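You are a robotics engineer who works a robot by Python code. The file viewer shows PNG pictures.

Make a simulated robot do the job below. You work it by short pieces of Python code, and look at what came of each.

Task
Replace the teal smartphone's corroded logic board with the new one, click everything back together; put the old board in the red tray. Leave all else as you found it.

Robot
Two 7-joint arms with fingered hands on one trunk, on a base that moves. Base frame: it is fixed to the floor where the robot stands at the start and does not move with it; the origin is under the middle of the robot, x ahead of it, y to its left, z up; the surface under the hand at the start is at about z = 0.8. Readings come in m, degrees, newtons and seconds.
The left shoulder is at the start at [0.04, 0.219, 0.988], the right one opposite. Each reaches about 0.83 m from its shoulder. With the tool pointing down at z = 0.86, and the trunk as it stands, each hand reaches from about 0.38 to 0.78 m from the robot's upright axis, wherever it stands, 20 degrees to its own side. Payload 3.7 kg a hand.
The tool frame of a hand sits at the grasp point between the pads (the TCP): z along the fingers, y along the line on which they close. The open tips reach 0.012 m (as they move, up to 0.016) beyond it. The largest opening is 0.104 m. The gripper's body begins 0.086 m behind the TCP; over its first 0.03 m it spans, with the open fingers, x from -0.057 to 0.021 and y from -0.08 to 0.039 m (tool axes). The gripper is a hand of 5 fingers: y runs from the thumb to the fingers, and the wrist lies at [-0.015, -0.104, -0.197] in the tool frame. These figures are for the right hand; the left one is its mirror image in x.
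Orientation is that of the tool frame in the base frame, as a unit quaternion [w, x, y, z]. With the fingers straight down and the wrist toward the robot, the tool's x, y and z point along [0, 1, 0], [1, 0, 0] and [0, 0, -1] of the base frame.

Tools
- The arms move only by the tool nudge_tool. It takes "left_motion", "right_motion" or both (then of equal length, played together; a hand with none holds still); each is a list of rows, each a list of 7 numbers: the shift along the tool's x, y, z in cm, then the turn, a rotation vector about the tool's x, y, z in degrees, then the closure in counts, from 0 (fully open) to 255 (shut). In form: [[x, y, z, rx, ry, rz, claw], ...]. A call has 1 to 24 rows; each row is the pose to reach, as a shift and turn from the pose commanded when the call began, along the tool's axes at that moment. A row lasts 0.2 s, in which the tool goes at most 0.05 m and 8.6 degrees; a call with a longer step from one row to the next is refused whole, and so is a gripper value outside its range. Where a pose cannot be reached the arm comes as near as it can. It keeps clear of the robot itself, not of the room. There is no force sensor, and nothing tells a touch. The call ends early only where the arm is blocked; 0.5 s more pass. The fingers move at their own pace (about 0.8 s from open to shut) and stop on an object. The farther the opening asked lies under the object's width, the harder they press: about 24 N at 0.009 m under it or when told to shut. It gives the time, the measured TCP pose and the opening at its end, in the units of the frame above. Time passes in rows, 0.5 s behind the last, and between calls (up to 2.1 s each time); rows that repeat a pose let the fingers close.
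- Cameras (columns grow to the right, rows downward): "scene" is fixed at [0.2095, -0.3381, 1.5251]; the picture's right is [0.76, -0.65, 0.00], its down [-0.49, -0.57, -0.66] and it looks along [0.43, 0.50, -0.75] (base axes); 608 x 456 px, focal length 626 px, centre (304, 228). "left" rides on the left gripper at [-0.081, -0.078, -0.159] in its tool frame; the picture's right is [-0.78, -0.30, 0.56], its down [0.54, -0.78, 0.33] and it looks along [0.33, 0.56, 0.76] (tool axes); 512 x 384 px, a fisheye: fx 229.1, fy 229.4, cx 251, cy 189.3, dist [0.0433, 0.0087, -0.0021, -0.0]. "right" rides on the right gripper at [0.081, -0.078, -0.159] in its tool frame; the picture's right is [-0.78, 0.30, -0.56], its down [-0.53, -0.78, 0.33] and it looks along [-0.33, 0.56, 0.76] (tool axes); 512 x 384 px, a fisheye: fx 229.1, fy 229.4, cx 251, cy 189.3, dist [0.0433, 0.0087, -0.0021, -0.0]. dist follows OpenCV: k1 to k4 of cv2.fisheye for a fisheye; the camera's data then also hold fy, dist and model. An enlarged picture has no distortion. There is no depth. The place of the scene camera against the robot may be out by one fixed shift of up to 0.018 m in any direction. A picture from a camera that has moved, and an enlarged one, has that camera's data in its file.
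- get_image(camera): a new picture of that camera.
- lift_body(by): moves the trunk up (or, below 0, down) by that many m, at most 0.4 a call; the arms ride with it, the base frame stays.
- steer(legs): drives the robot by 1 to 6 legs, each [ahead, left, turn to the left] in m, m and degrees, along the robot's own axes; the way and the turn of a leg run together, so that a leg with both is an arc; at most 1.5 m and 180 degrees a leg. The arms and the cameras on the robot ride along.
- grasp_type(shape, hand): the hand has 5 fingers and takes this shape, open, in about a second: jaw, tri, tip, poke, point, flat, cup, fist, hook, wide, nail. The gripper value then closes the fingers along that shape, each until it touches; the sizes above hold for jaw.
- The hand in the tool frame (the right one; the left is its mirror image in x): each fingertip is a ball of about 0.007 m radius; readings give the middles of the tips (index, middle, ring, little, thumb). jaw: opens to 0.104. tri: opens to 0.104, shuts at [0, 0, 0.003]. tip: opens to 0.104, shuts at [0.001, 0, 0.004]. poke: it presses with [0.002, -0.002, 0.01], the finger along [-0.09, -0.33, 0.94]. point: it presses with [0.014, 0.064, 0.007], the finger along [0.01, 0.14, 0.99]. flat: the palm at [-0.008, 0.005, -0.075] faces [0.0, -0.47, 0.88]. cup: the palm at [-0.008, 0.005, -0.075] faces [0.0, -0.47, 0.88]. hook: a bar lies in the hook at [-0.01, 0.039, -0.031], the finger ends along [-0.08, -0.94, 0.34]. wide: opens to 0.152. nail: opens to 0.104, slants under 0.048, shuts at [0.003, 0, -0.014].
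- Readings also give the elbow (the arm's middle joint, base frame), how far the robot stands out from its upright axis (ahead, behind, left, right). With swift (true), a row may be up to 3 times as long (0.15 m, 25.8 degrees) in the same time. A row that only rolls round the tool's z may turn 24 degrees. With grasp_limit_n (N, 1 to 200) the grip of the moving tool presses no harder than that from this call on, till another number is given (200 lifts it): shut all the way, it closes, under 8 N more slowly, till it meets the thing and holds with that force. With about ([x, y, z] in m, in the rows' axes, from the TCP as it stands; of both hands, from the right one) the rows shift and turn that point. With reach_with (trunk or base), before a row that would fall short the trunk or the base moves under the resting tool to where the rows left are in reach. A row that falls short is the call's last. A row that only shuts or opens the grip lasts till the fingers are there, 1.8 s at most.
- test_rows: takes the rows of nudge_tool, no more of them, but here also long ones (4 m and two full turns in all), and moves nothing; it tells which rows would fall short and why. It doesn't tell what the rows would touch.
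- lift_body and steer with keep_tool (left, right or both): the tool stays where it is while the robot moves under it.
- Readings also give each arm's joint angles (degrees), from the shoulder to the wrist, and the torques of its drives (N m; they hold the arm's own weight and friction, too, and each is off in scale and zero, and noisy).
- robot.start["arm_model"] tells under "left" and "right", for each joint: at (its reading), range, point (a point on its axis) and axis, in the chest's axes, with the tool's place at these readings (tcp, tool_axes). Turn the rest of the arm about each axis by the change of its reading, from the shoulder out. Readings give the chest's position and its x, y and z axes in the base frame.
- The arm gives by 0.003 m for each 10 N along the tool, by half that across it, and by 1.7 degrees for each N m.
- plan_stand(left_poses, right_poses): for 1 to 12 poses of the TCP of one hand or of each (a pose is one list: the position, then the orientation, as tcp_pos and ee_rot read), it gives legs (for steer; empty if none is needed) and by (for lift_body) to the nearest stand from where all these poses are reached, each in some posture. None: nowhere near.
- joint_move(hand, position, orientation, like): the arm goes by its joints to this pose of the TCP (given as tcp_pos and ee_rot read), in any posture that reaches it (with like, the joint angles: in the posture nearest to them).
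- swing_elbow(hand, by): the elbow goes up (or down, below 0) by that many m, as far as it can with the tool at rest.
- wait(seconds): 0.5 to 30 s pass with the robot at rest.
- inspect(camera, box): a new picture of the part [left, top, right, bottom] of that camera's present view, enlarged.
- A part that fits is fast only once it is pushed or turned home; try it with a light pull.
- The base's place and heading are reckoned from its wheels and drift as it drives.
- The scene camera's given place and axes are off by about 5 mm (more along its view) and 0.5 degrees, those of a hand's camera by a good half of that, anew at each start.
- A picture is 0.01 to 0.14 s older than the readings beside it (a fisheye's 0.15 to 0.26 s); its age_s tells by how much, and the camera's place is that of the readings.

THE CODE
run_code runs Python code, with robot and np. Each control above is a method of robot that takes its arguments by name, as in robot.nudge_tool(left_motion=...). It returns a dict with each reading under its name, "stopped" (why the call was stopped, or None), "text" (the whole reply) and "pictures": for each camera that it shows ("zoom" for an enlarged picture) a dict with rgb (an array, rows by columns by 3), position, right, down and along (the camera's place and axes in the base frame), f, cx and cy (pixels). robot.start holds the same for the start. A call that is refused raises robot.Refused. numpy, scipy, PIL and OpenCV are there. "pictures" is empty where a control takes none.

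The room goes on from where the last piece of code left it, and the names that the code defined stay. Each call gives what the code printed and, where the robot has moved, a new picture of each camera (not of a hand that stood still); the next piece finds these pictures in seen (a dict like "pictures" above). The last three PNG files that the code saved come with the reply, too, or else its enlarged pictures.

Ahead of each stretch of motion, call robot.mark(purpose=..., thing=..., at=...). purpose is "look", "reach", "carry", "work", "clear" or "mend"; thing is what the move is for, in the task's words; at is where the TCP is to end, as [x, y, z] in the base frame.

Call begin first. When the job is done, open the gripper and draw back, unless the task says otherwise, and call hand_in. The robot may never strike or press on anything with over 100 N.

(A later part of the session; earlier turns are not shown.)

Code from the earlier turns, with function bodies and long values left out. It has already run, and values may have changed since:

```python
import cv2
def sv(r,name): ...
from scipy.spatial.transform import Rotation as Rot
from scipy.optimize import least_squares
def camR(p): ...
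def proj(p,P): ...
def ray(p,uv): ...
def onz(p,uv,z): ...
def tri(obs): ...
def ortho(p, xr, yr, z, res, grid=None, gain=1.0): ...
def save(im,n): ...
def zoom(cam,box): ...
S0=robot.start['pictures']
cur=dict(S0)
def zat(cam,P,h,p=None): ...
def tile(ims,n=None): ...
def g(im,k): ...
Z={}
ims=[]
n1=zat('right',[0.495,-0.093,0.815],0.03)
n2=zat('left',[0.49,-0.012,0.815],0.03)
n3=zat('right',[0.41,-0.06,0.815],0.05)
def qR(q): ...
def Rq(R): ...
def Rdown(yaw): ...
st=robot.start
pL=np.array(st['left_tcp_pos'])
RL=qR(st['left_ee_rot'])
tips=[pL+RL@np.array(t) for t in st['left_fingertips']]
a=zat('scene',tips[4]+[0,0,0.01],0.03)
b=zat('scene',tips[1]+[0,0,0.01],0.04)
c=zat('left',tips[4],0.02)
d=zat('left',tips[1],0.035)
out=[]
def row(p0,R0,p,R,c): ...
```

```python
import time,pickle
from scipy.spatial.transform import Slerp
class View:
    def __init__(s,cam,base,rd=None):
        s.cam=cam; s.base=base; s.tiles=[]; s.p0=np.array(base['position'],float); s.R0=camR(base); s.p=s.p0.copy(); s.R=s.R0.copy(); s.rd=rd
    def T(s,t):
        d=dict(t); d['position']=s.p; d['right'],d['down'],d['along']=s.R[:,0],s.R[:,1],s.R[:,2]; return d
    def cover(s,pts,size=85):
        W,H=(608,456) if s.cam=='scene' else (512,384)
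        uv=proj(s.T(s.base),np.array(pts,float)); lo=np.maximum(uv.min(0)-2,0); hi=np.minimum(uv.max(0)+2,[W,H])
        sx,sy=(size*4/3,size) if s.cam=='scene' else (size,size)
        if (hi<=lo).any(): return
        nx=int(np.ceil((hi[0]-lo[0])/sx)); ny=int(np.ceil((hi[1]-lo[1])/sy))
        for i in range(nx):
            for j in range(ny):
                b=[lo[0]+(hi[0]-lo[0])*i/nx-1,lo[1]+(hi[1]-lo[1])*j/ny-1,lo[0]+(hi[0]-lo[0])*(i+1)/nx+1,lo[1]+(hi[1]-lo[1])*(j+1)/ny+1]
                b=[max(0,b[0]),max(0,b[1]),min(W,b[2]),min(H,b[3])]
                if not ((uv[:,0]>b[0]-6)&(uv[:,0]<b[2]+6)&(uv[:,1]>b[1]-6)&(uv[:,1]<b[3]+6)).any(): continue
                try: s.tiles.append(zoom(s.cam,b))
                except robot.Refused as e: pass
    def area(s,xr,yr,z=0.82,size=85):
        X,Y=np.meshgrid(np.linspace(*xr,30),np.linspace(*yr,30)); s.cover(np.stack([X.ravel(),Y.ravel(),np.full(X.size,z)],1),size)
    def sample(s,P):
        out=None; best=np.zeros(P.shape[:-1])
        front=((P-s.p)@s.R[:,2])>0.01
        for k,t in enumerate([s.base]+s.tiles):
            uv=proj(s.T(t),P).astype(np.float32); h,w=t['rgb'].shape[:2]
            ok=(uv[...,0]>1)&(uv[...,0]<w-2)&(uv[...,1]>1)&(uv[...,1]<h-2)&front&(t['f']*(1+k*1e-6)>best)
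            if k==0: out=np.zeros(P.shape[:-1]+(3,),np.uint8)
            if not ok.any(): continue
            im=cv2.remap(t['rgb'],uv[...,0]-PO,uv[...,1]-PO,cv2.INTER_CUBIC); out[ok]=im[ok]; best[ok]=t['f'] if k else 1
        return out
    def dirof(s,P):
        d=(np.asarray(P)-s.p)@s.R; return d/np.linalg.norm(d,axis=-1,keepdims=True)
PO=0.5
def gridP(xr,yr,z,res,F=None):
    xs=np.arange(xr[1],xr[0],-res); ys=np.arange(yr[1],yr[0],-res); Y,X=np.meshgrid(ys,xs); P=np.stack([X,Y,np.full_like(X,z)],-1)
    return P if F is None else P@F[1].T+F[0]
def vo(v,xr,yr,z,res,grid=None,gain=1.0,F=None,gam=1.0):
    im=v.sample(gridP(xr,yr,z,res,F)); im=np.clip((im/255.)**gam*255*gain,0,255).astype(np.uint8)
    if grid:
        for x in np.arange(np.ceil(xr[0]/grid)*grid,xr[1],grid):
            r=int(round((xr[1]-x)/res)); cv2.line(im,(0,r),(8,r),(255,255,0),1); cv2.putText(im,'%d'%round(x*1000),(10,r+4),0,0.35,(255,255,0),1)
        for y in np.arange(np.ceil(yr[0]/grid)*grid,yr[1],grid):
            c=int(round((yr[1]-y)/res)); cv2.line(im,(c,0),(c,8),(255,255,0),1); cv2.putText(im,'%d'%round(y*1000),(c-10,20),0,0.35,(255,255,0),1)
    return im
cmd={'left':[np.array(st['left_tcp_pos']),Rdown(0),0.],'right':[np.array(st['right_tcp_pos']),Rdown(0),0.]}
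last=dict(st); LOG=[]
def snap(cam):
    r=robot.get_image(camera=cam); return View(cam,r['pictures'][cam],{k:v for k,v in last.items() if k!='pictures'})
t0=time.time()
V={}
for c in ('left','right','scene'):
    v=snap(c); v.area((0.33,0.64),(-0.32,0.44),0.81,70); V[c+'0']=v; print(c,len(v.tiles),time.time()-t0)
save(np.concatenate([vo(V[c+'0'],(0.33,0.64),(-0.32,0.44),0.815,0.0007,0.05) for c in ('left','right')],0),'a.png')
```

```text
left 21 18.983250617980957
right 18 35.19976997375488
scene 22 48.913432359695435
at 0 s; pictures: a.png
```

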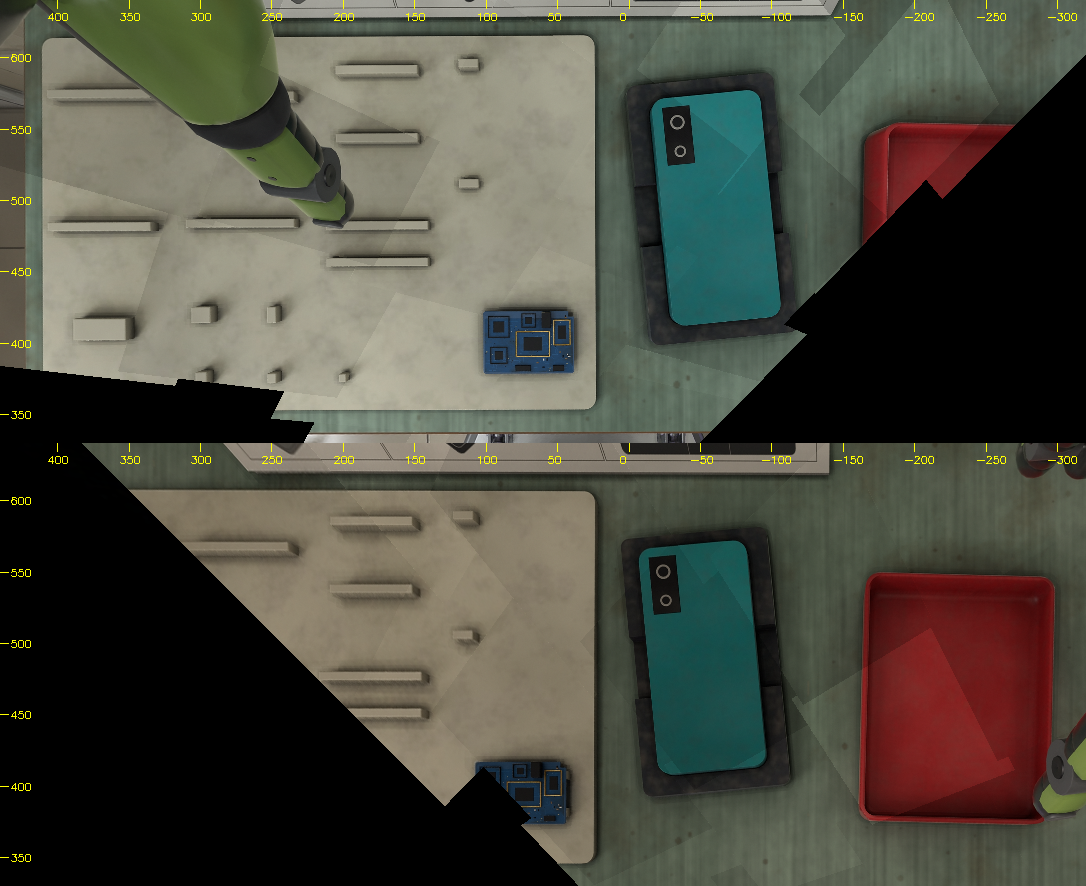

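```python
def normtiles(v):
    for t in v.tiles:
        if t.get('n'): continue
        h,w=t['rgb'].shape[:2]; U,W_=np.meshgrid(np.linspace(20,w-20,24),np.linspace(20,h-20,24))
        d=np.stack([(U-t['cx'])/t['f'],(W_-t['cy'])/t['f'],np.ones_like(U)],-1)@camR(v.base).T+v.base['position']
        uv=proj(v.base,d).astype(np.float32); H,W=v.base['rgb'].shape[:2]
        b=cv2.remap(v.base['rgb'],uv[...,0]-PO,uv[...,1]-PO,cv2.INTER_LINEAR).astype(float)
        a=cv2.remap(cv2.GaussianBlur(t['rgb'],(0,0),3),U.astype(np.float32),W_.astype(np.float32),cv2.INTER_LINEAR).astype(float)
        ok=(b.sum(-1)>40)&(a.sum(-1)>40)&(a.max(-1)<250)
        if ok.sum()>20: t['rgb']=np.clip(t['rgb']*np.median(b[ok]/np.maximum(a[ok],1),0),0,255).astype(np.uint8)
        t['n']=1
for v in V.values(): normtiles(v)
def upd(r,tag=''):
    last.update({k:v for k,v in r.items() if k!='pictures'}); LOG.append((tag,{k:v for k,v in r.items() if k!='pictures'},{h:[c[0].copy(),c[1].copy(),c[2]] for h,c in cmd.items()}))
def rep(h='left'):
    p=np.array(last[h+'_tcp_pos']); R=qR(last[h+'_ee_rot'])
    print(h,'t',last['time_s'],'tcp',p,'err mm',np.round((p-cmd[h][0])*1000,1),'rot err',np.round(np.degrees(Rot.from_matrix(R@cmd[h][1].T).as_rotvec()),2),'w',last[h+'_gripper_width'],'stopped',last['stopped'])
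def plan(h,wps,v=0.12,w=35,n=None,blend=0.0):
    # wps: list of (p,R,claw); eased motion along the polyline
    pts=[tuple(cmd[h])]
    for p,R,c in wps: pts.append((np.array(p,float) if p is not None else pts[-1][0],R if R is not None else pts[-1][1],c if c is not None else pts[-1][2]))
    T=[0]
    for a,b in zip(pts[:-1],pts[1:]):
        T.append(T[-1]+max(np.linalg.norm(b[0]-a[0])/v,np.degrees(Rot.from_matrix(a[1].T@b[1]).magnitude())/w,1e-3))
    T=np.array(T); N=n or max(1,int(np.ceil(T[-1]*1.25/0.2)))
    sl=Slerp(T,Rot.from_matrix([q[1] for q in pts])); out=[]
    def at(t): t=np.clip(t,0,T[-1]); return np.array([np.interp(t,T,[q[0][k] for q in pts]) for k in range(3)])
    for i in range(1,N+1):
        u=i/N; s=0.5*u+0.5*(3*u*u-2*u**3); t=min(s*T[-1],T[-1])
        b=min(blend,t,T[-1]-t); p=np.mean([at(t+e) for e in np.linspace(-b,b,7)],0)
        out.append((p,sl(t).as_matrix(),float(np.interp(t,T,[q[2] for q in pts]))))
    return out
def play(L=None,Rr=None,tag='',**kw):
    seq={h:s for h,s in (('left',L),('right',Rr)) if s}
    N=max(len(s) for s in seq.values())
    for h in seq: seq[h]=seq[h]+[seq[h][-1]]*(N-len(seq[h]))
    for i in range(0,N,24):
        a={h+'_motion':[[float(x) for x in row(cmd[h][0],cmd[h][1],p,R,int(round(c)))] for p,R,c in s[i:i+24]] for h,s in seq.items()}
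        r=robot.nudge_tool(**a,**kw)
        for h,s in seq.items(): e=s[i:i+24][-1]; cmd[h]=[e[0].copy(),e[1].copy(),e[2]]
        upd(r,tag)
        if r['stopped']: print('STOPPED',r['text']); break
    for h in seq: rep(h)
    return r
def look(cam,name,xr,yr,z=0.82,size=85):
    v=snap(cam); v.area(xr,yr,z,size); normtiles(v); V[name]=v; return v
robot.mark(purpose='reach',thing='back cover of the teal smartphone',at=[0.49,-0.055,0.82])
r=robot.grasp_type(shape='tri',hand='left'); upd(r); print(r['left_fingertips'],r['left_gripper_width'])
L=plan('left',[([0.515,0.04,0.93],Rdown(-40),0)],n=9); Rr=plan('right',[([0.45,-0.32,0.93],None,0)],n=9)
r=play(L,Rr,'w1'); print(r['text'])
look('left','L1',(0.33,0.64),(-0.2,0.44),0.81,75); look('right','R1',(0.33,0.64),(-0.32,0.25),0.81,75)
print(len(V['L1'].tiles))
```

```text
[[-0.0082, 0.0582, 0.0028], [0.0086, 0.0591, 0.0039], [0.0251, -0.0086, -0.0504], [0.0361, -0.0098, -0.0561], [0.0006, -0.059, 0.0023]] 0.1022
left t 4.0 tcp [0.5149 0.0403 0.9314] err mm [-0.1  0.3  1.4] rot err [ 0.04 -0.36  0.05] w 0.1022 stopped None
right t 4.0 tcp [ 0.4495 -0.3185  0.9307] err mm [-0.5  1.5  0.7] rot err [0.08 0.08 0.08] w 0.1034 stopped None
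time_s: 4.0
left_tcp_pos: [0.5149, 0.0403, 0.9314]
left_ee_rot: [0.001, 0.906, 0.423, 0.003]
left_gripper_width: 0.1022
left_shape: tri
left_fingertips: [[-0.0082, 0.0582, 0.0028], [0.0086, 0.0591, 0.0039], [0.0246, -0.007, -0.0548], [0.0356, -0.0079, -0.062], [0.0, -0.0594, 0.0019]]
left_joint angles: [80.4, 23.0, -49.0, 96.3, 67.0, -93.6, 21.7]
left_joint torques: [16.06, 0.62, 7.32, 2.09, -0.23, 0.81, -0.08]
left_elbow: [0.3364, 0.3267, 0.9546]
right_tcp_pos: [0.4495, -0.3185, 0.9307]
right_ee_rot: [-0.001, 0.707, 0.708, 0.0]
right_gripper_width: 0.1034
right_shape: jaw
right_fingertips: [[0.0049, 0.0584, 0.0031], [-0.0106, 0.0591, 0.0037], [-0.0275, 0.0588, -0.0002], [-0.043, 0.0574, -0.0192], [0.0002, -0.0591, 0.0024]]
right_joint angles: [80.6, 69.9, -49.4, 117.1, -104.6, 93.0, -138.6]
right_joint torques: [8.85, 0.92, 6.69, -0.57, -0.58, -0.68, -0.05]
right_elbow: [0.1648, -0.5144, 0.9828]
left joints allow a turn about the tool's z of: [100.0, -150.0]
right joints allow a turn about the tool's z of: [160.0, -20.0]
trunk travel left (down, up): [-0.225, 0.246]
robot x, y, heading: [0.0011, -0.0022, 0.0]
stands out: [0.585, 0.427, 0.404, 0.588]
chest position: [0.0021, -0.0016, 0.9881]
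chest axes: [[1.0, 0.0, -0.0014], [0.0, 1.0, 0.0012], [0.0014, -0.0012, 1.0]]
19
at 4 s; pictures: scene, right, left, 157_zoom.png, 158_zoom.png, 159_zoom.png
```

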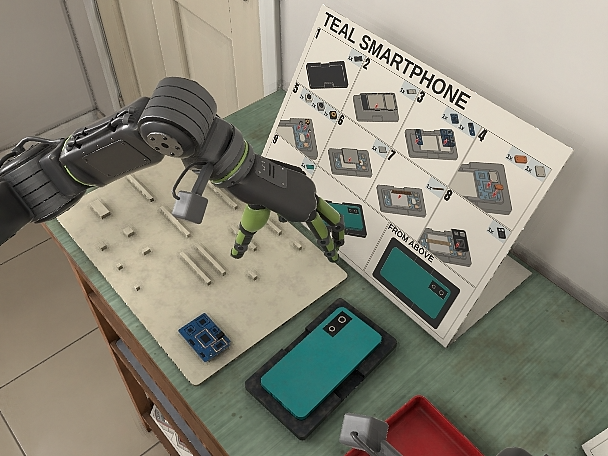

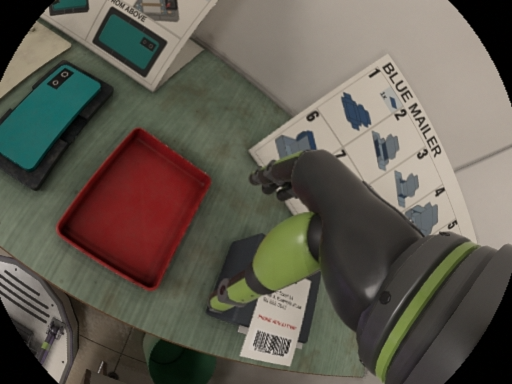

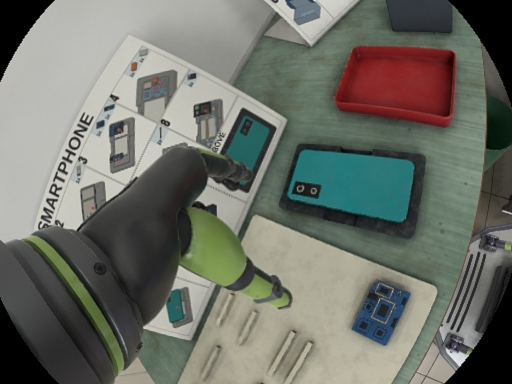

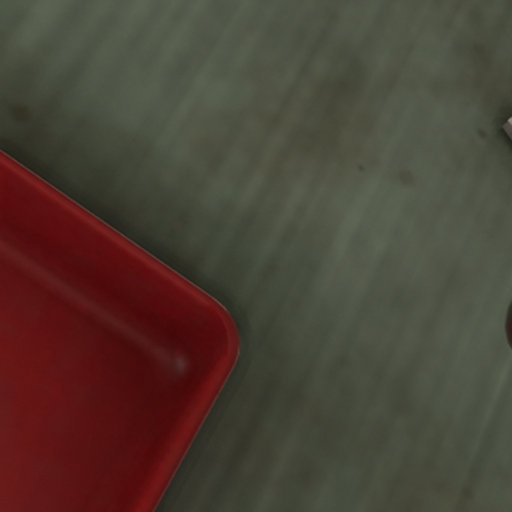

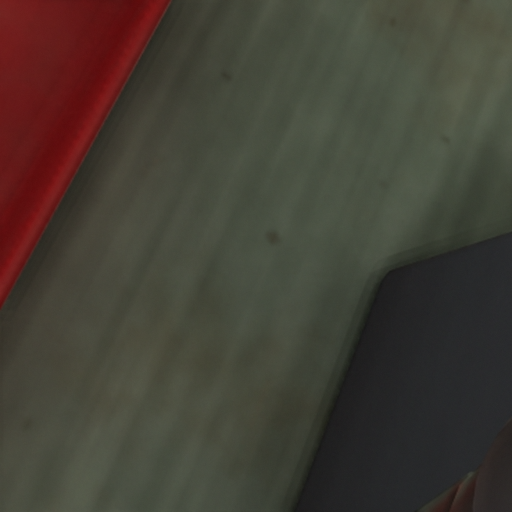

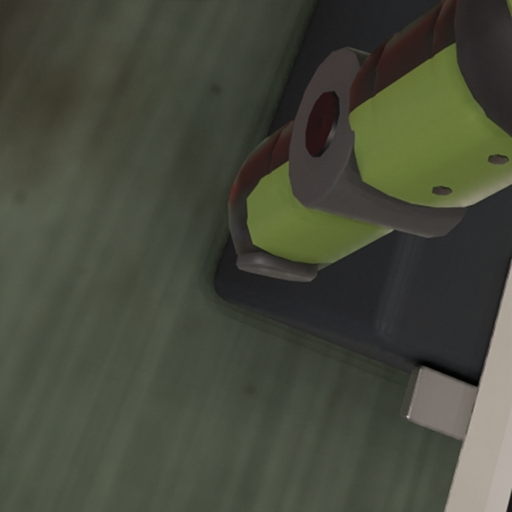

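```python
look('scene','S1',(0.33,0.64),(-0.2,0.2),0.81,60)
L=plan('left',[([0.49,-0.055,0.875],Rdown(-85),0)],n=9)
r=play(L,None,'w2')
look('left','L2',(0.33,0.64),(-0.25,0.3),0.81,80)
save(vo(V['L2'],(0.33,0.64),(-0.25,0.3),0.815,0.0007,0.05),'a.png')
```

```text
left t 6.2 tcp [ 0.49   -0.0541  0.8752] err mm [-0.   0.9  0.2] rot err [ 0.12 -0.22  0.04] w 0.1022 stopped None
at 6 s; pictures: scene, left, a.png
```

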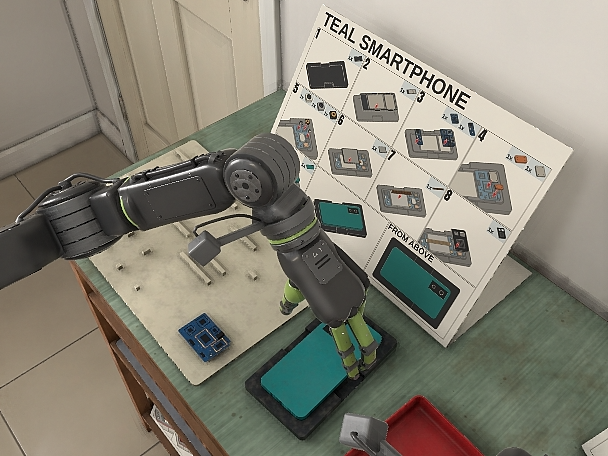

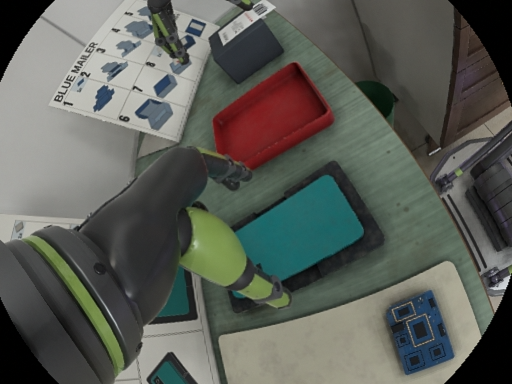

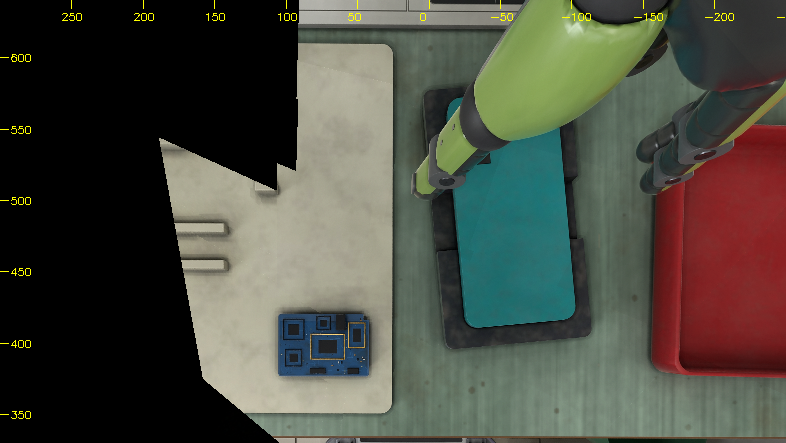

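```python
from scipy.sparse import lil_matrix
def hp(im,s1=1.0,s2=10):
    gr=np.log(im.astype(np.float32).mean(-1)+8); m=(im.sum(-1)>0).astype(np.float32)
    a=cv2.GaussianBlur(gr,(0,0),s1)-cv2.GaussianBlur(gr*m,(0,0),s2)/np.maximum(cv2.GaussianBlur(m,(0,0),s2),1e-3)
    m=cv2.erode(m,np.ones((9,9))); return (np.tanh(a*6)*m).astype(np.float32),m
def subpix(c,j,i):
    def f(a,b,d): den=a-2*b+d; return 0 if den>=0 else 0.5*(a-d)/den
    return f(c[j-1,i],c[j,i],c[j+1,i]),f(c[j,i-1],c[j,i],c[j,i+1])
def tracks(names,xr,yr,z,res=0.00025,hw=24,sr=40,nf=150,thr=0.7,F=None,refs=None):
    H={n:hp(vo(V[n],xr,yr,z,res,F=F)) for n in names}; out=[]
    def W(r,c):
        P=np.array([xr[1]-r*res,yr[1]-c*res,z]); return P if F is None else F[1]@P+F[0]
    taken=np.ones(H[names[0]][0].shape,np.uint8)
    for ref in (refs or names):
        A,m=H[ref]; mask=(cv2.erode(m,np.ones((2*hw+1,2*hw+1)),borderValue=0)>0).astype(np.uint8)*taken
        pts=cv2.goodFeaturesToTrack(cv2.GaussianBlur(A,(0,0),1.5),nf,0.002,hw,mask=mask,blockSize=21)
        if pts is None: continue
        for c,r in pts[:,0].astype(int):
            T=A[r-hw:r+hw+1,c-hw:c+hw+1]
            if T.shape!=(2*hw+1,2*hw+1): continue
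            ob={ref:V[ref].dirof(W(r,c))}
            for n in names:
                if n==ref: continue
                B=H[n][0]; r0=max(0,r-hw-sr); c0=max(0,c-hw-sr); S=B[r0:r+hw+sr+1,c0:c+hw+sr+1]
                if min(S.shape)<2*hw+5: continue
                cc=cv2.matchTemplate(S,T,cv2.TM_CCOEFF_NORMED); j,i=np.unravel_index(np.argmax(cc),cc.shape)
                if cc[j,i]<thr or j in(0,cc.shape[0]-1) or i in(0,cc.shape[1]-1): continue
                c2=cc.copy(); c2[max(0,j-6):j+7,max(0,i-6):i+7]=0
                if c2.max()>cc[j,i]-0.06: continue
                dj,di=subpix(cc,j,i); ob[n]=V[n].dirof(W(r0+hw+j+dj,c0+hw+i+di))
            if len(ob)>=2: out.append(dict(P=W(r,c),ob=ob)); cv2.circle(taken,(int(c),int(r)),hw//2,0,-1)
    return out
names=['left0','L1','L2','right0','R1','scene0','S1']
t0=time.time()
TR=tracks(names,(0.335,0.625),(-0.3,0.3),0.812,nf=400,sr=48,refs=['L2','L1','S1'])
print(len(TR),time.time()-t0,{n:sum(n in t['ob'] for t in TR) for n in names},np.bincount([len(t['ob']) for t in TR]))
im=vo(V['L1'],(0.335,0.625),(-0.3,0.3),0.812,0.0007)
for t in TR: cv2.circle(im,(int((0.3-t['P'][1])/0.0007),int((0.625-t['P'][0])/0.0007)),len(t['ob']),(255,0,0),1)
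save(im,'a.png')
```

```text
612 43.484055519104004 {'left0': 375, 'L1': 493, 'L2': 384, 'right0': 360, 'R1': 206, 'scene0': 322, 'S1': 404} [  0   0 129 128  76 100 155  24]
at 6 s; pictures: a.png
```

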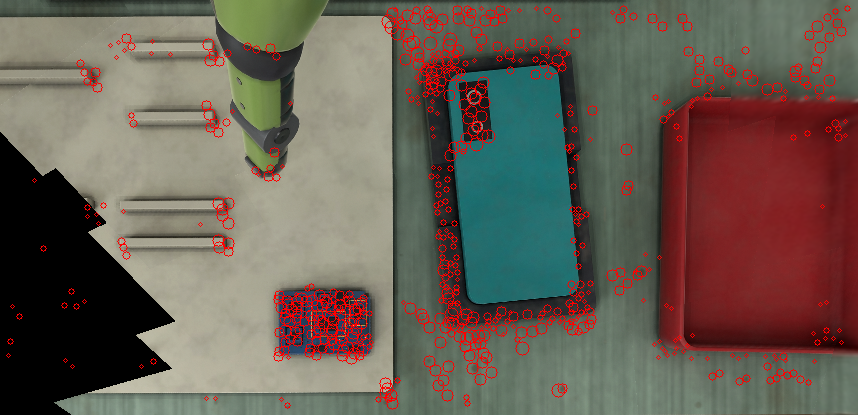

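```python
PH={'c':np.array([0.490,-0.056]),'a':np.radians(5.3)}
def region(P,m):
    x,y=P[0],P[1]
    def inb(x0,x1,y0,y1,e): return x0-e<x<x1+e and y0-e<y<y1+e
    d=np.array([x,y])-PH['c']; ca,sa=np.cos(PH['a']),np.sin(PH['a']); u,w=d@[ca,sa],d@[-sa,ca]
    if inb(0.377,0.419,0.042,0.104,-0.003): return 'board'
    if inb(0.377,0.419,0.042,0.104,m+0.012): return None
    if inb(0.351,0.612,0.024,0.41,-m-0.002):
        for b in [(0.447,0.487,0.138,0.215),(0.535,0.595,0.143,0.21),(0.505,0.515,0.103,0.122),(0.587,0.6,0.103,0.122),(0.475,0.487,0.22,0.41),(0.565,0.58,0.22,0.41),(0.365,0.43,0.19,0.4)]:
            if inb(*b,m+0.006): return None
        return 'mat'
    if inb(0.351,0.612,0.024,0.41,m+0.004): return None
    if abs(u)<0.092+m+0.008 and abs(w)<0.052+m+0.008: return None
    if inb(0.375,0.55,-0.3,-0.16,m+0.012): return None
    if 0.337+m<x<0.62-m: return 'table'
ZP={'table':0.806,'mat':0.809,'board':0.817}
def tracks2(names,xr,yr,reg,res=0.00025,hw=32,sr=40,step=0.012,thr=0.6):
    z=ZP[reg]; H={n:hp(vo(V[n],xr,yr,z,res),2.0 if reg!='board' else 1.0,12) for n in names}; out=[]
    def W(r,c): return np.array([xr[1]-r*res,yr[1]-c*res,z])
    sh=H[names[0]][0].shape; s=int(step/res)
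    for r in range(hw,sh[0]-hw,s):
        for c in range(hw,sh[1]-hw,s):
            if region(W(r,c),hw*res)!=reg: continue
            best=None
            for ref in names[:3]:
                A,m=H[ref]
                if m[r-hw:r+hw+1,c-hw:c+hw+1].min()<1: continue
                T=A[r-hw:r+hw+1,c-hw:c+hw+1]; ob={ref:V[ref].dirof(W(r,c))}
                for n in names:
                    if n==ref: continue
                    B=H[n][0]; r0=max(0,r-hw-sr); c0=max(0,c-hw-sr); S=B[r0:r+hw+sr+1,c0:c+hw+sr+1]
                    cc=cv2.matchTemplate(S,T,cv2.TM_CCOEFF_NORMED); j,i=np.unravel_index(np.argmax(cc),cc.shape)
                    if cc[j,i]<thr or j in(0,cc.shape[0]-1) or i in(0,cc.shape[1]-1): continue
                    dj,di=subpix(cc,j,i); ob[n]=V[n].dirof(W(r0+hw+j+dj,c0+hw+i+di))
                if best is None or len(ob)>len(best): best=ob
            if best and len(best)>=2: out.append(dict(P=W(r,c),ob=best,reg=reg))
    return out
HE={c:np.zeros(6) for c in ('left','right','scene')}
def setpose(v,he,e=np.zeros(6)):
    v.p=v.p0+v.R0@he[:3]+e[:3]; v.R=Rot.from_rotvec(e[3:]).as_matrix()@v.R0@Rot.from_rotvec(he[3:]).as_matrix()
def BA(TR,names,sp=0.0004,sr_=0.0012,verbose=True):
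    regs=list(ZP); hn=[n for n in names if V[n].cam!='scene']; cams=list(HE)
    D={n:(np.array([i for i,t in enumerate(TR) if n in t['ob']],int),np.array([t['ob'][n] for t in TR if n in t['ob']])) for n in names}
    ri=np.array([regs.index(t['reg']) for t in TR]); Wt=[np.ones(len(D[n][0])) for n in names]
    def f(x,ret=False):
        z=x[18:21][ri]; pts=[]; acc=np.zeros((len(TR),2)); cnt=np.zeros(len(TR))
        for k,n in enumerate(names):
            v=V[n]; ci=cams.index(v.cam); e=x[21+6*hn.index(n):27+6*hn.index(n)] if n in hn else np.zeros(6)
            setpose(v,x[6*ci:6*ci+6],e); i,d=D[n]
            if len(i)==0: pts.append(np.zeros((0,2))); continue
            d=d@v.R.T; q=v.p[:2]+d[:,:2]*((z[i]-v.p[2])/d[:,2])[:,None]; pts.append(q); np.add.at(acc,i,q*Wt[k][:,None]); np.add.at(cnt,i,Wt[k])
        mu=acc/cnt[:,None]; res=[q-mu[D[n][0]] for q,n in zip(pts,names)]
        if ret: return res,mu
        pr=[x[0:12]/np.tile([.003]*3+[.005]*3,2),x[12:18]/np.array([.012]*3+[.009]*3),x[21:]/np.tile([sp]*3+[sr_]*3,len(hn))]
        return np.concatenate([(r_*np.sqrt(w)[:,None]).ravel()/0.00025 for r_,w in zip(res,Wt)]+pr)
    x=np.concatenate([HE[c] for c in cams]+[[ZP[r] for r in regs],np.zeros(6*len(hn))])
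    for sc in (0.003,0.001,0.0005,0.0003,0.00025,0.0002):
        s=least_squares(f,x,x_scale=1e-3,max_nfev=8); x=s.x; res,mu=f(x,True)
        for k in range(len(names)): Wt[k]=1/(1+(np.linalg.norm(res[k],axis=1)/sc)**2)**2+1e-6
    sd=np.sqrt(np.diag(np.linalg.inv(s.jac.T@s.jac)))
    for i,c in enumerate(cams): HE[c]=x[6*i:6*i+6].copy(); print(c,np.round(HE[c]*1000,2),'sd',np.round(sd[6*i:6*i+6]*1000,2))
    for i,r in enumerate(regs): ZP[r]=x[18+i]
    print(ZP,sd[18:21])
    for k,n in enumerate(names): print(n,len(res[k]),'med mm',np.round(np.median(np.linalg.norm(res[k],axis=1))*1000,3) if len(res[k]) else None,np.round(x[21+6*hn.index(n):27+6*hn.index(n)]*1000,2) if n in hn else '')
    for t,m in zip(TR,mu): t['P']=np.array([*m,ZP[t['reg']]])
def alltr(names,sr):
    return tracks2(names,(0.335,0.625),(-0.3,0.03),'table',sr=sr)+tracks2(names,(0.35,0.615),(0.02,0.41),'mat',sr=sr)+tracks2(names,(0.36,0.435),(0.025,0.12),'board',res=0.00015,hw=24,sr=int(sr*1.6),step=0.006)
names=['L2','L1','S1','left0','right0','R1','scene0']
TR=alltr(names,48); print(len(TR)); BA(TR,names)
TR=alltr(names,10); print(len(TR)); BA(TR,names)
save(np.zeros((8,8,3),np.uint8),'a.png')
```

```text
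366
left [-1.31  1.6   0.95  1.95  0.03  0.35] sd [1.22 0.81 1.63 1.69 1.16 2.18]
right [ 2.05 -1.23  1.45  3.94  4.84 -1.45] sd [1.41 1.11 1.7  1.77 1.28 2.23]
scene [ 6.67  1.13 -5.41  5.62 -1.52 -0.8 ] sd [1.37 1.5  2.59 0.53 1.87 2.09]
{'table': np.float64(0.8009806914452356), 'mat': np.float64(0.8058872238648461), 'board': np.float64(0.814104905662983)} [0.0024 0.0023 0.0023]
L2 247 med mm 0.071 [ 0.28  0.26  0.34 -2.58  2.34  4.55]
L1 321 med mm 0.06 [-0.32 -0.75 -0.26  0.93  0.77 -2.1 ]
S1 324 med mm 0.081 
left0 314 med mm 0.083 [-0.    0.52 -0.1   2.33  1.09 -2.54]
right0 315 med mm 0.079 [ 0.55 -0.2   0.05 -0.47 -1.01 -1.3 ]
R1 175 med mm 0.072 [-0.51  0.18 -0.04  0.28  0.71  1.39]
scene0 252 med mm 0.064 
364
left [-1.33  1.59  0.94  2.01 -0.    0.44] sd [1.22 0.81 1.63 1.69 1.16 2.19]
right [ 2.06 -1.18  1.46  4.03  4.84 -1.26] sd [1.41 1.11 1.7  1.77 1.29 2.23]
scene [ 6.45  1.3  -5.5   5.87 -1.25 -0.79] sd [1.38 1.5  2.59 0.54 1.88 2.09]
{'table': np.float64(0.8009935055009051), 'mat': np.float64(0.8059201802197938), 'board': np.float64(0.8141303493095334)} [0.0024 0.0023 0.0023]
L2 242 med mm 0.073 [ 0.28  0.27  0.34 -2.52  2.28  4.56]
L1 322 med mm 0.064 [-0.31 -0.76 -0.25  0.97  0.78 -2.11]
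S1 308 med mm 0.079 
left0 306 med mm 0.08 [-0.01  0.52 -0.1   2.23  1.   -2.53]
right0 289 med mm 0.072 [ 0.54 -0.21  0.05 -0.46 -1.05 -1.3 ]
R1 165 med mm 0.065 [-0.5   0.19 -0.04  0.27  0.74  1.4 ]
scene0 240 med mm 0.067
at 6 s; pictures: a.png
```

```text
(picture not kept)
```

```python
def nominal(ns,h):
    ps=[];Rs=[]
    for n in ns:
        v=V[n]; R=qR(v.rd[h+'_ee_rot']); ps.append(R.T@(v.p0-np.array(v.rd[h+'_tcp_pos']))); Rs.append(R.T@v.R0)
    return np.mean(ps,0),Rot.from_matrix(Rs).mean().as_matrix()
CN=nominal(['left0','L1','L2'],'left'); print(CN)
def camintool():
    return CN[0]+CN[1]@HE['left'][:3], CN[1]@Rot.from_rotvec(HE['left'][3:]).as_matrix()
def toolof(v):
    pc,Rc=camintool(); R=v.R@Rc.T; return v.p-R@pc,R
def tipsW(v):
    p,R=toolof(v); return np.array(v.rd['left_fingertips'])@R.T+p
def persp(v,P,h,n=400,up=None,gain=1.0,gam=1.0):
    # a straight-on view of point P from the camera, half size h; returns image and projector
    P=np.array(P,float); a=P-v.p; d=np.linalg.norm(a); a/=d
    up=np.array([0,0,1.]) if up is None else np.array(up,float); r=np.cross(a,up); r/=np.linalg.norm(r); dn=np.cross(a,r)
    t=(np.arange(n)-(n-1)/2)*2*h/n; U,W=np.meshgrid(t,t); im=v.sample(P+U[...,None]*r+W[...,None]*dn)
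    im=np.clip((im/255.)**gam*255*gain,0,255).astype(np.uint8)
    return dict(rgb=im,position=v.p.copy(),right=r,down=dn,along=a,f=d*n/(2*h),cx=(n-1)/2,cy=(n-1)/2)
def circ(z,P,r,col=(255,0,0)):
    u=proj(z,P); rr=z['f']*r/np.linalg.norm(P-z['position']); cv2.circle(z['rgb'],(int(round(u[0]*16)),int(round(u[1]*16))),int(round(rr*16)),col,1,cv2.LINE_AA,4)
def poly(z,Ps,col=(255,255,0),closed=True):
    u=proj(z,np.array(Ps)); cv2.polylines(z['rgb'],[np.round(u*16).astype(np.int32)],closed,col,1,cv2.LINE_AA,4)
def ball(P,h): return np.array(P)+h*np.array([[i,j,k] for i in(-1,-.5,0,.5,1) for j in(-1,-.5,0,.5,1) for k in(-1,0,1)])*0.8
def sview(name=None):
    v=snap('scene'); setpose(v,HE['scene'])
    if name: V[name]=v
    return v
print(toolof(V['L2']))
tw=tipsW(V['L2']); print(tw)
s=sview('S2'); 
for i in (0,1,4): s.cover(ball(tw[i],0.02),70); V['L2'].cover(ball(tw[i],0.015),70)
normtiles(s); normtiles(V['L2'])
out=[]
for v in (s,V['L2']):
    for P in ((tw[0]+tw[1])/2,tw[4]):
        z=persp(v,P,0.022,440,gain=1.3,gam=0.8)
        for t in tw: circ(z,t,0.007)
        out.append(z['rgb'])
save(tile(out,2),'a.png')
```

```text
(array([-0.0813, -0.0781, -0.1598]), array([[-0.775 ,  0.5361,  0.3346],
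       [-0.2968, -0.7763,  0.5562],
       [ 0.5579,  0.3317,  0.7607]]))
(array([ 0.49  , -0.054 ,  0.8754]), array([[ 0.9958,  0.0921,  0.0012],
       [ 0.0921, -0.9958, -0.0012],
       [ 0.0011,  0.0013, -1.    ]]))
[[ 0.4872 -0.1127  0.8727]
 [ 0.504  -0.112   0.8716]
 [ 0.5138 -0.0446  0.9302]
 [ 0.5247 -0.0427  0.9374]
 [ 0.4846  0.0052  0.8734]]
at 6 s; pictures: a.png
```

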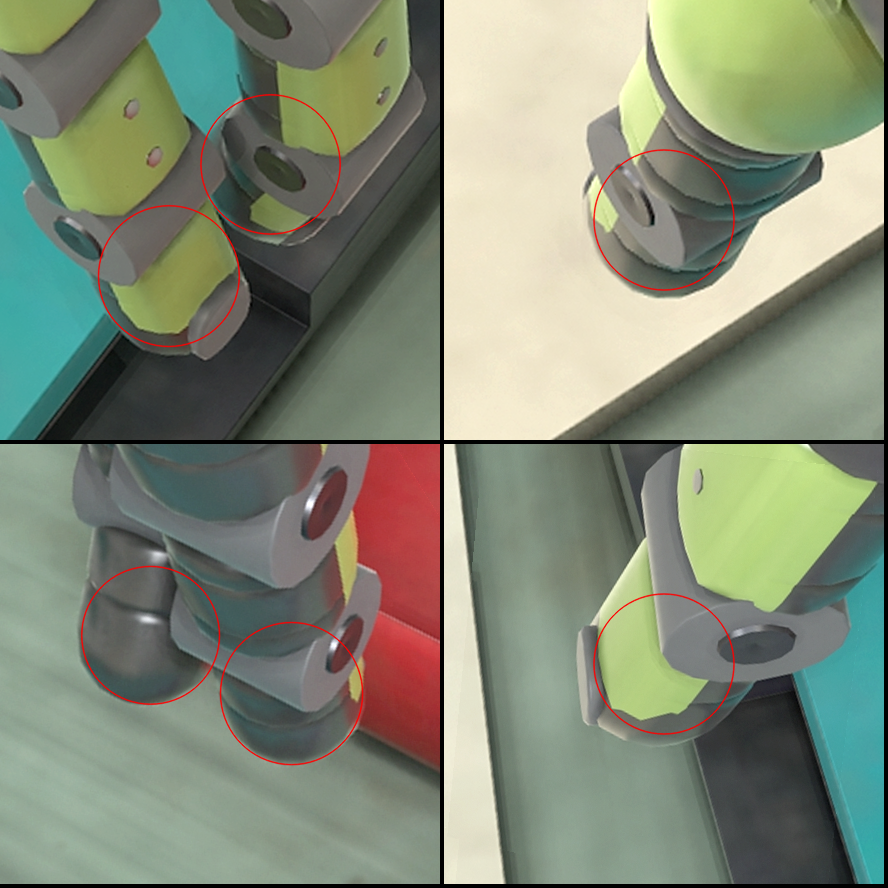

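```python
def Rz(a): a=np.radians(a); return np.array([[np.cos(a),-np.sin(a),0],[np.sin(a),np.cos(a),0],[0,0,1.]])
def zsweep(ns,xr,yr,zs,F=None,res=0.00015,s1=1.0):
    sc=[]
    for z in zs:
        I=[hp(vo(V[n],xr,yr,z,res,F=F),s1,8)[0][6:-6,6:-6].ravel() for n in ns]; C=np.corrcoef(I); sc.append(C[np.triu_indices(len(ns),1)].mean())
    k=int(np.argmax(sc)); z=zs[k]
    if 0<k<len(zs)-1: z+=0.5*(sc[k-1]-sc[k+1])/(sc[k-1]-2*sc[k]+sc[k+1])*(zs[1]-zs[0])
    return round(float(z),5),round(float(sc[k]),2)
PF=(np.array([0.490,-0.056,0]),Rz(5.3))
zs=np.arange(0.802,0.826,0.0004)
ns=['L1','S1','right0','left0']
print('lens',zsweep(ns,(0.034,0.073),(0.013,0.031),zs,PF))
print('holder top',zsweep(ns,(-0.09,-0.083),(-0.035,0.035),zs,PF,s1=3),zsweep(['L1','L2','left0'],(-0.07,-0.03),(0.042,0.05),zs,PF,s1=3))
print('notch',zsweep(['L1','L2','left0'],(-0.018,0.01),(0.042,0.05),zs,PF,s1=3),zsweep(['S1','right0','R1'],(-0.018,0.018),(-0.05,-0.042),zs,PF,s1=3))
zc=zsweep(ns,(0.034,0.073),(0.013,0.031),zs,PF)[0]
save(tile([vo(V[n],(-0.098,0.098),(-0.058,0.058),zc,0.00025,0.01,1.3,PF,0.7) for n in ('L1','S1','right0')]),'a.png')
```

```text
lens (0.82197, 0.92)
holder top (0.81341, 0.66) (0.81309, 0.98)
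notch (0.80971, 0.84) (0.80696, 0.84)
at 6 s; pictures: a.png
```

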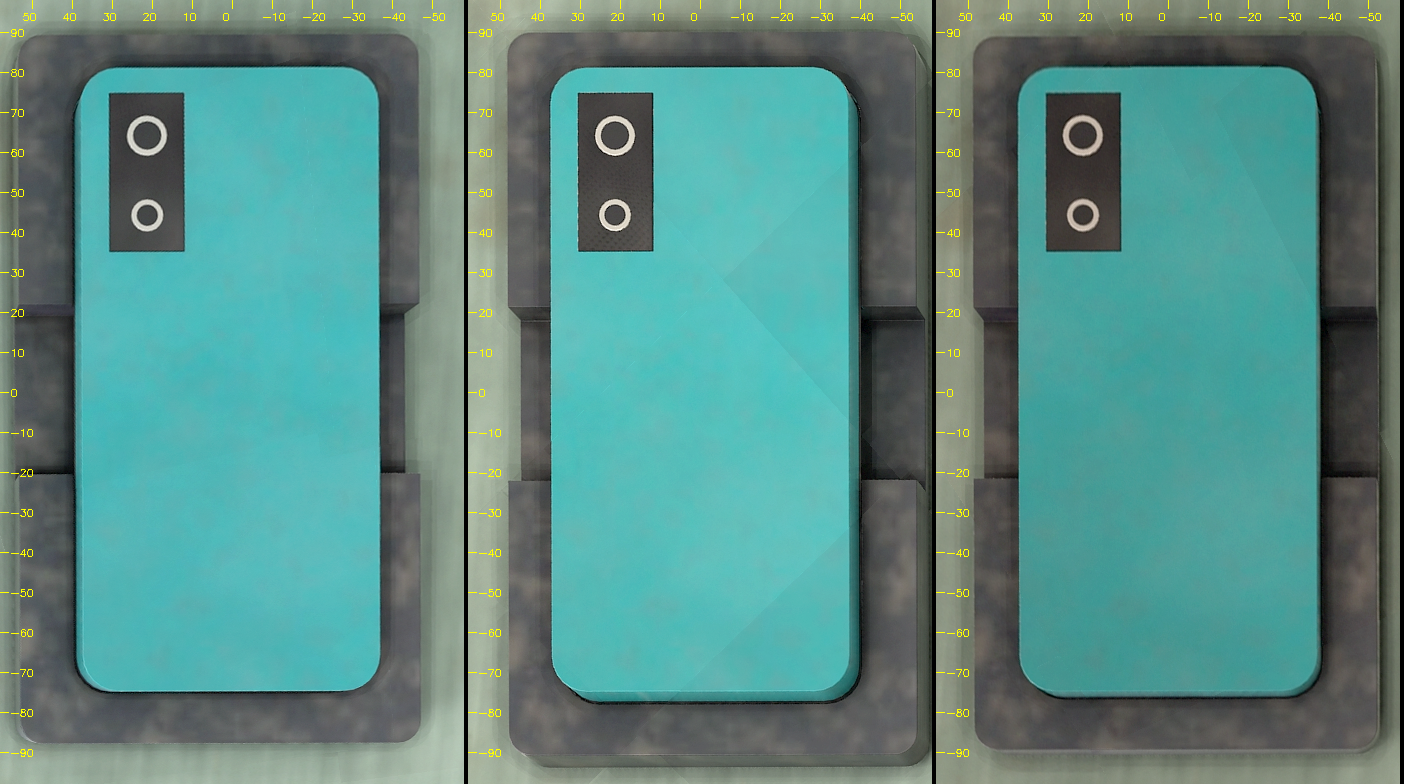

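```python
PF=(np.array([0.490,-0.056,0])+Rz(5.3)@[0.00335,0.00025,0],Rz(5.3)); YAW=5.3-90
def pf(u,w,z): return PF[0]+PF[1]@np.array([u,w,z])
def ipf(P): return (np.asarray(P)-PF[0])@PF[1]
def patch(v,P,hw,res,s1):
    t=(np.arange(-hw-14,hw+15))*res; Y,X=np.meshgrid(-t,-t); im=v.sample(np.array(P)+np.stack([X,Y,0*X],-1)); a,m=hp(im,s1,12)
    return a[14:-14,14:-14],m[14:-14,14:-14]
def match(v,e,sr):
    B,m=patch(v,e['P'],e['hw']+sr,e['res'],e['s1'])
    if m[sr:-sr,sr:-sr].min()<1: return None
    cc=cv2.matchTemplate(B,e['T'],cv2.TM_CCOEFF_NORMED); j,i=np.unravel_index(np.argmax(cc),cc.shape)
    if cc[j,i]<0.6 or j in(0,cc.shape[0]-1) or i in(0,cc.shape[1]-1): return None
    dj,di=subpix(cc,j,i); return e['P']+np.array([-(j+dj-sr),-(i+di-sr),0])*e['res'],cc[j,i]
def mkref(P,reg,cands,hw,res,s1,minok=1):
    best=None
    for n in cands:
        T,m=patch(V[n],P,hw,res,s1)
        if m.min()<1: continue
        e=dict(P=np.array(P),T=T,hw=hw,res=res,s1=s1,reg=reg); k=0
        for o in cands:
            if o==n: continue
            q=match(V[o],e,5)
            if q and np.linalg.norm(q[0]-P)<0.0002: k+=1
        if k>=minok: return e
REF=[]
for t in TR:
    b=t['reg']=='board'
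    e=mkref(t['P'],t['reg'],[n for n in ['L1','L2','left0','S1','right0'] if n in t['ob']],24 if b else 32,0.00015 if b else 0.00025,1.0 if b else 2.0)
    if e: REF.append(e)
for u,w in [(u,w) for u in list(np.arange(-0.085,-0.026,0.007))+list(np.arange(0.03,0.088,0.007)) for w in(-0.045,0.045)]+[(u,w) for u in(-0.0865,0.0865) for w in np.arange(-0.035,0.036,0.007)]:
    e=mkref(pf(u,w,0.8131),'holder',['L1','L2','left0','S1','right0'],22,0.00018,2.5)
    if e: REF.append(e)
print({r:sum(e['reg']==r for e in REF) for r in ('table','mat','board','holder')})
USE={'table','mat','board','holder'}
def localize(v,verbose=True,use=None):
    setpose(v,HE[v.cam]); p0,R0=v.p.copy(),v.R.copy(); use=use or USE
    vis=[]
    for e in REF:
        if e['reg'] not in use: continue
        for t in v.tiles:
            if (e['P']-v.p)@v.R[:,2]<0.02: continue
            u=proj(v.T(t),e['P'])
            if 0<u[0]<t['rgb'].shape[1] and 0<u[1]<t['rgb'].shape[0]: vis.append(e); break
    for sr in (14,6):
        Ps=[];ds=[];rg=[]
        for e in vis:
            q=match(v,e,sr)
            if q: Ps.append(e['P']); ds.append(v.dirof(q[0])); rg.append(e['reg'])
        if len(Ps)<6: print('few matches',len(Ps)); return None
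        Ps=np.array(Ps);ds=np.array(ds);w=np.ones(len(Ps)); x=np.zeros(6)
        def rs(x):
            p=p0+x[:3]; d=ds@(Rot.from_rotvec(x[3:]).as_matrix()@R0).T
            return p[:2]+d[:,:2]*((Ps[:,2]-p[2])/d[:,2])[:,None]-Ps[:,:2]
        for sc in (0.002,0.0008,0.0004,0.0002,0.00015):
            s=least_squares(lambda x:np.concatenate([(rs(x)*np.sqrt(w)[:,None]).ravel()/0.00015,x/np.array([.0015]*3+[.005]*3)]),x,x_scale=1e-3); x=s.x
            r=np.linalg.norm(rs(x),axis=1); w=1/(1+(r/sc)**2)**2
        v.p=p0+x[:3]; v.R=Rot.from_rotvec(x[3:]).as_matrix()@R0
    rg=np.array(rg); rr=rs(x)
    if verbose: print('loc',v.cam,{k:(int((rg==k).sum()),np.round(np.median(rr[rg==k],0)*1000,2).tolist()) for k in set(rg.tolist())},'med',round(np.median(r)*1000,3))
    return x
def where(name,xr=(0.34,0.60),yr=(-0.17,0.12),size=85):
    v=look('left',name,xr,yr,0.81,size); localize(v); p,R=toolof(v)
    v.off=p-cmd['left'][0]; v.roff=np.degrees(Rot.from_matrix(R@cmd['left'][1].T).as_rotvec())
    print(name,'tool',p,'phone frame mm',np.round(ipf(p)*1000,2),'true-cmd mm',np.round(v.off*1000,2),'deg',np.round(v.roff,2),'true-read',np.round((p-last['left_tcp_pos'])*1000,2))
    return v
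r=play(plan('left',[(pf(0,0,0.840)-[0,0.0009,0],Rdown(YAW),42)],v=0.06),None,'c1',grasp_limit_n=15)
print(last['left_fingertips'])
v=where('L3'); print(np.round(ipf(tipsW(v))*1000,1))
save(vo(v,(-0.098,0.098),(-0.07,0.07),0.822,0.0004,0.01,1.3,PF,0.7),'a.png')
```

```text
{'table': 134, 'mat': 145, 'board': 54, 'holder': 47}
left t 7.5 tcp [ 0.4916 -0.0558  0.8396] err mm [-1.7  0.5 -0.4] rot err [ 0.01 -0.23 -0.26] w 0.0913 stopped None
[[-0.0077, 0.0478, 0.0062], [0.0086, 0.0501, 0.0045], [0.0246, -0.007, -0.0548], [0.0356, -0.0079, -0.062], [-0.0007, -0.0505, 0.0028]]
loc left {'mat': (70, [-0.03, -0.01]), 'holder': (30, [0.05, -0.01]), 'board': (54, [-0.01, 0.01]), 'table': (72, [0.01, -0.0])} med 0.101
L3 tool [ 0.492  -0.0564  0.8424] phone frame mm [ -1.37  -0.79 842.36] true-cmd mm [-1.29 -0.01  2.36] deg [ 0.11 -0.07 -0.24] true-read [ 0.42 -0.55  2.76]
[[ -9.3 -48.5 836.1]
 [  7.  -50.9 837.8]
 [ 23.2   6.  897.2]
 [ 34.2   6.9 904.4]
 [ -1.9  49.7 839.6]]
at 7 s; pictures: scene, left, a.png
```

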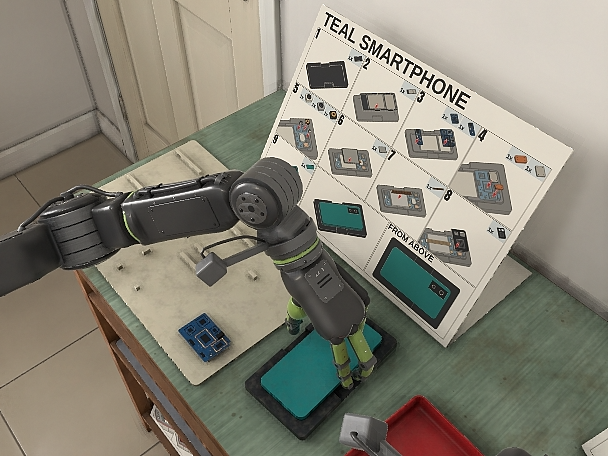

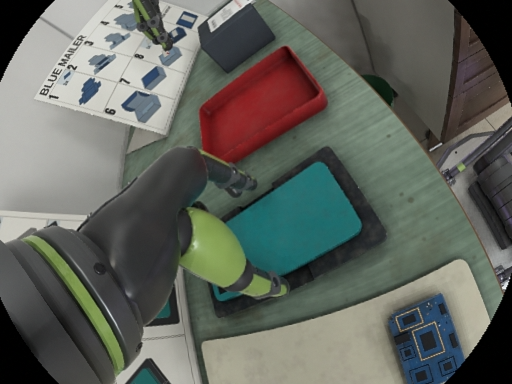

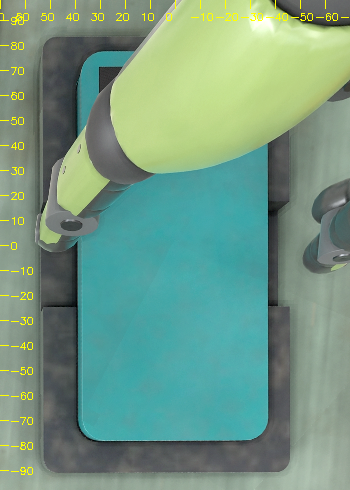

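```python
r=robot.get_image(camera='left'); print(r['text'],r['pictures']['left']['age_s'],r['pictures']['left']['position'],V['L3'].p0)
v=where('L3b'); tw=tipsW(v)
s=sview('S2'); 
for i in (0,1,4): s.cover(ball(tw[i],0.02),70); v.cover(ball(tw[i],0.015),70)
normtiles(s); normtiles(v)
def tipview(vs,tw,h=0.018,n=340):
    out=[]
    for vv in vs:
        for P in ((tw[0]+tw[1])/2,tw[4]):
            z=persp(vv,P,h,n,gain=1.3,gam=0.8)
            for t in tw: circ(z,t,0.007)
            out.append(z['rgb'])
    return tile(out)
save(tipview((s,v),tw),'a.png')
```

```text
taken 0.21 [0.4037 0.0134 1.0002] [0.4037 0.0134 1.0002]
loc left {'mat': (69, [-0.03, -0.02]), 'holder': (30, [0.05, -0.01]), 'board': (54, [-0.01, 0.01]), 'table': (72, [0.01, -0.0])} med 0.102
L3b tool [ 0.492  -0.0564  0.8424] phone frame mm [ -1.37  -0.79 842.36] true-cmd mm [-1.29 -0.01  2.36] deg [ 0.11 -0.07 -0.24] true-read [ 0.42 -0.55  2.76]
at 7 s; pictures: a.png
```

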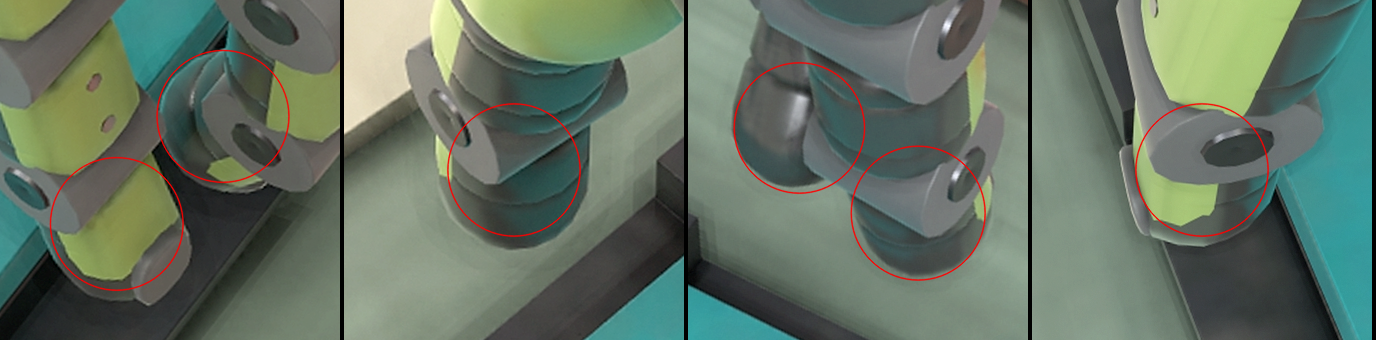

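```python
r=robot.wait(seconds=0.5); upd(r); rep(); print(last['left_fingertips'])
v=where('L3c'); tw=tipsW(v)
save(np.zeros((8,8,3),np.uint8),'a.png')
```

```text
left t 8.0 tcp [ 0.4916 -0.0558  0.8398] err mm [-1.7  0.5 -0.2] rot err [ 0.01 -0.23 -0.26] w 0.0882 stopped None
[[-0.0077, 0.0478, 0.0062], [0.0079, 0.0501, 0.0038], [0.0246, -0.007, -0.0548], [0.0356, -0.0079, -0.062], [-0.0007, -0.0505, 0.0028]]
loc left {'mat': (66, [-0.01, -0.01]), 'holder': (29, [0.05, -0.03]), 'board': (54, [-0.01, 0.0]), 'table': (72, [0.0, -0.0])} med 0.092
L3c tool [ 0.4919 -0.0564  0.8413] phone frame mm [ -1.5   -0.86 841.34] true-cmd mm [-1.42 -0.09  1.34] deg [ 0.09 -0.11 -0.26] true-read [ 0.3  -0.64  1.54]
at 8 s; pictures: scene, left, a.png
```

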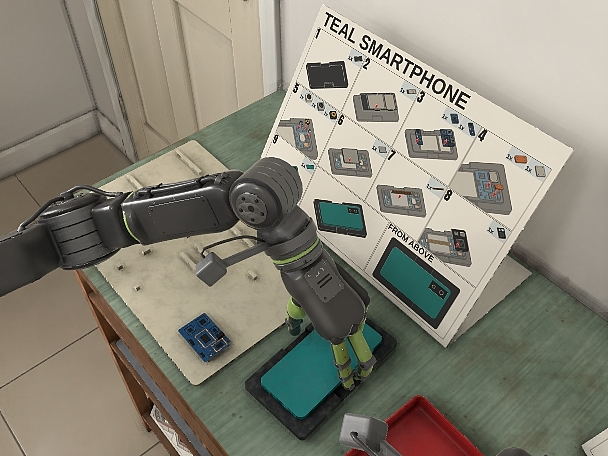

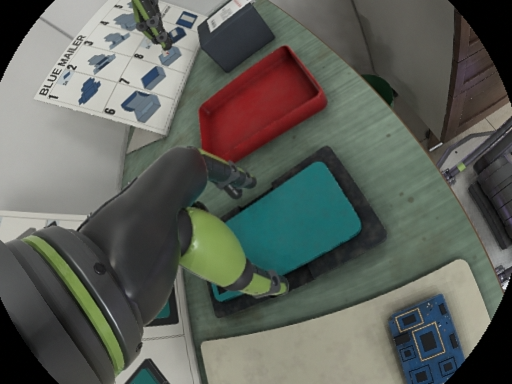

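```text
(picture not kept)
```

```python
def settle(t=0.5): upd(robot.wait(seconds=t),'wait')
OFF=v.off.copy(); ROFF=v.roff.copy()
def tgt(P,R,c=None): return (np.array(P)-OFF,Rot.from_rotvec(-np.radians(ROFF)).as_matrix()@R,c)
def hold(c,n=1): return [(cmd['left'][0].copy(),cmd['left'][1].copy(),c)]*n
L=plan('left',[tgt(pf(0,0,0.8232),Rdown(YAW))],v=0.03)
L+=[(L[-1][0],L[-1][1],L[-1][2]),(L[-1][0],L[-1][1],255)]
r=play(L,None,'grip cover',grasp_limit_n=15); print(last['left_fingertips'])
v=where('L4'); tw=tipsW(v); print(np.round(ipf(tw)*1000,1))
s=sview('S3'); s.area((0.39,0.59),(-0.12,0.01),0.815,70); normtiles(s)
save(tipview((s,v),tw,0.025),'a.png')
```

```text
left t 10.7 tcp [ 0.4943 -0.0564  0.8219] err mm [-0.4 -1.1  0. ] rot err [ 0.2  -0.1   0.17] w 0.0685 stopped None
[[-0.0084, 0.0415, 0.0042], [0.0096, 0.0423, 0.0037], [0.0249, -0.007, -0.0608], [0.0359, -0.0087, -0.0669], [-0.0001, -0.0429, 0.003]]
loc left {'mat': (56, [-0.02, 0.0]), 'holder': (27, [0.05, -0.03]), 'board': (53, [0.0, 0.01]), 'table': (83, [0.0, -0.03])} med 0.112
L4 tool [ 0.4938 -0.0553  0.8224] phone frame mm [  0.49   0.1  822.44] true-cmd mm [-0.94  0.05  0.57] deg [ 0.27 -0.12 -0.03] true-read [-0.51  1.1   0.54]
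[[ -7.7 -41.4 818.1]
 [ 10.3 -42.2 818.6]
 [ 25.3   7.  883.3]
 [ 36.3   8.7 889.4]
 [  0.2  43.  819.6]]
at 11 s; pictures: scene, left, a.png
```

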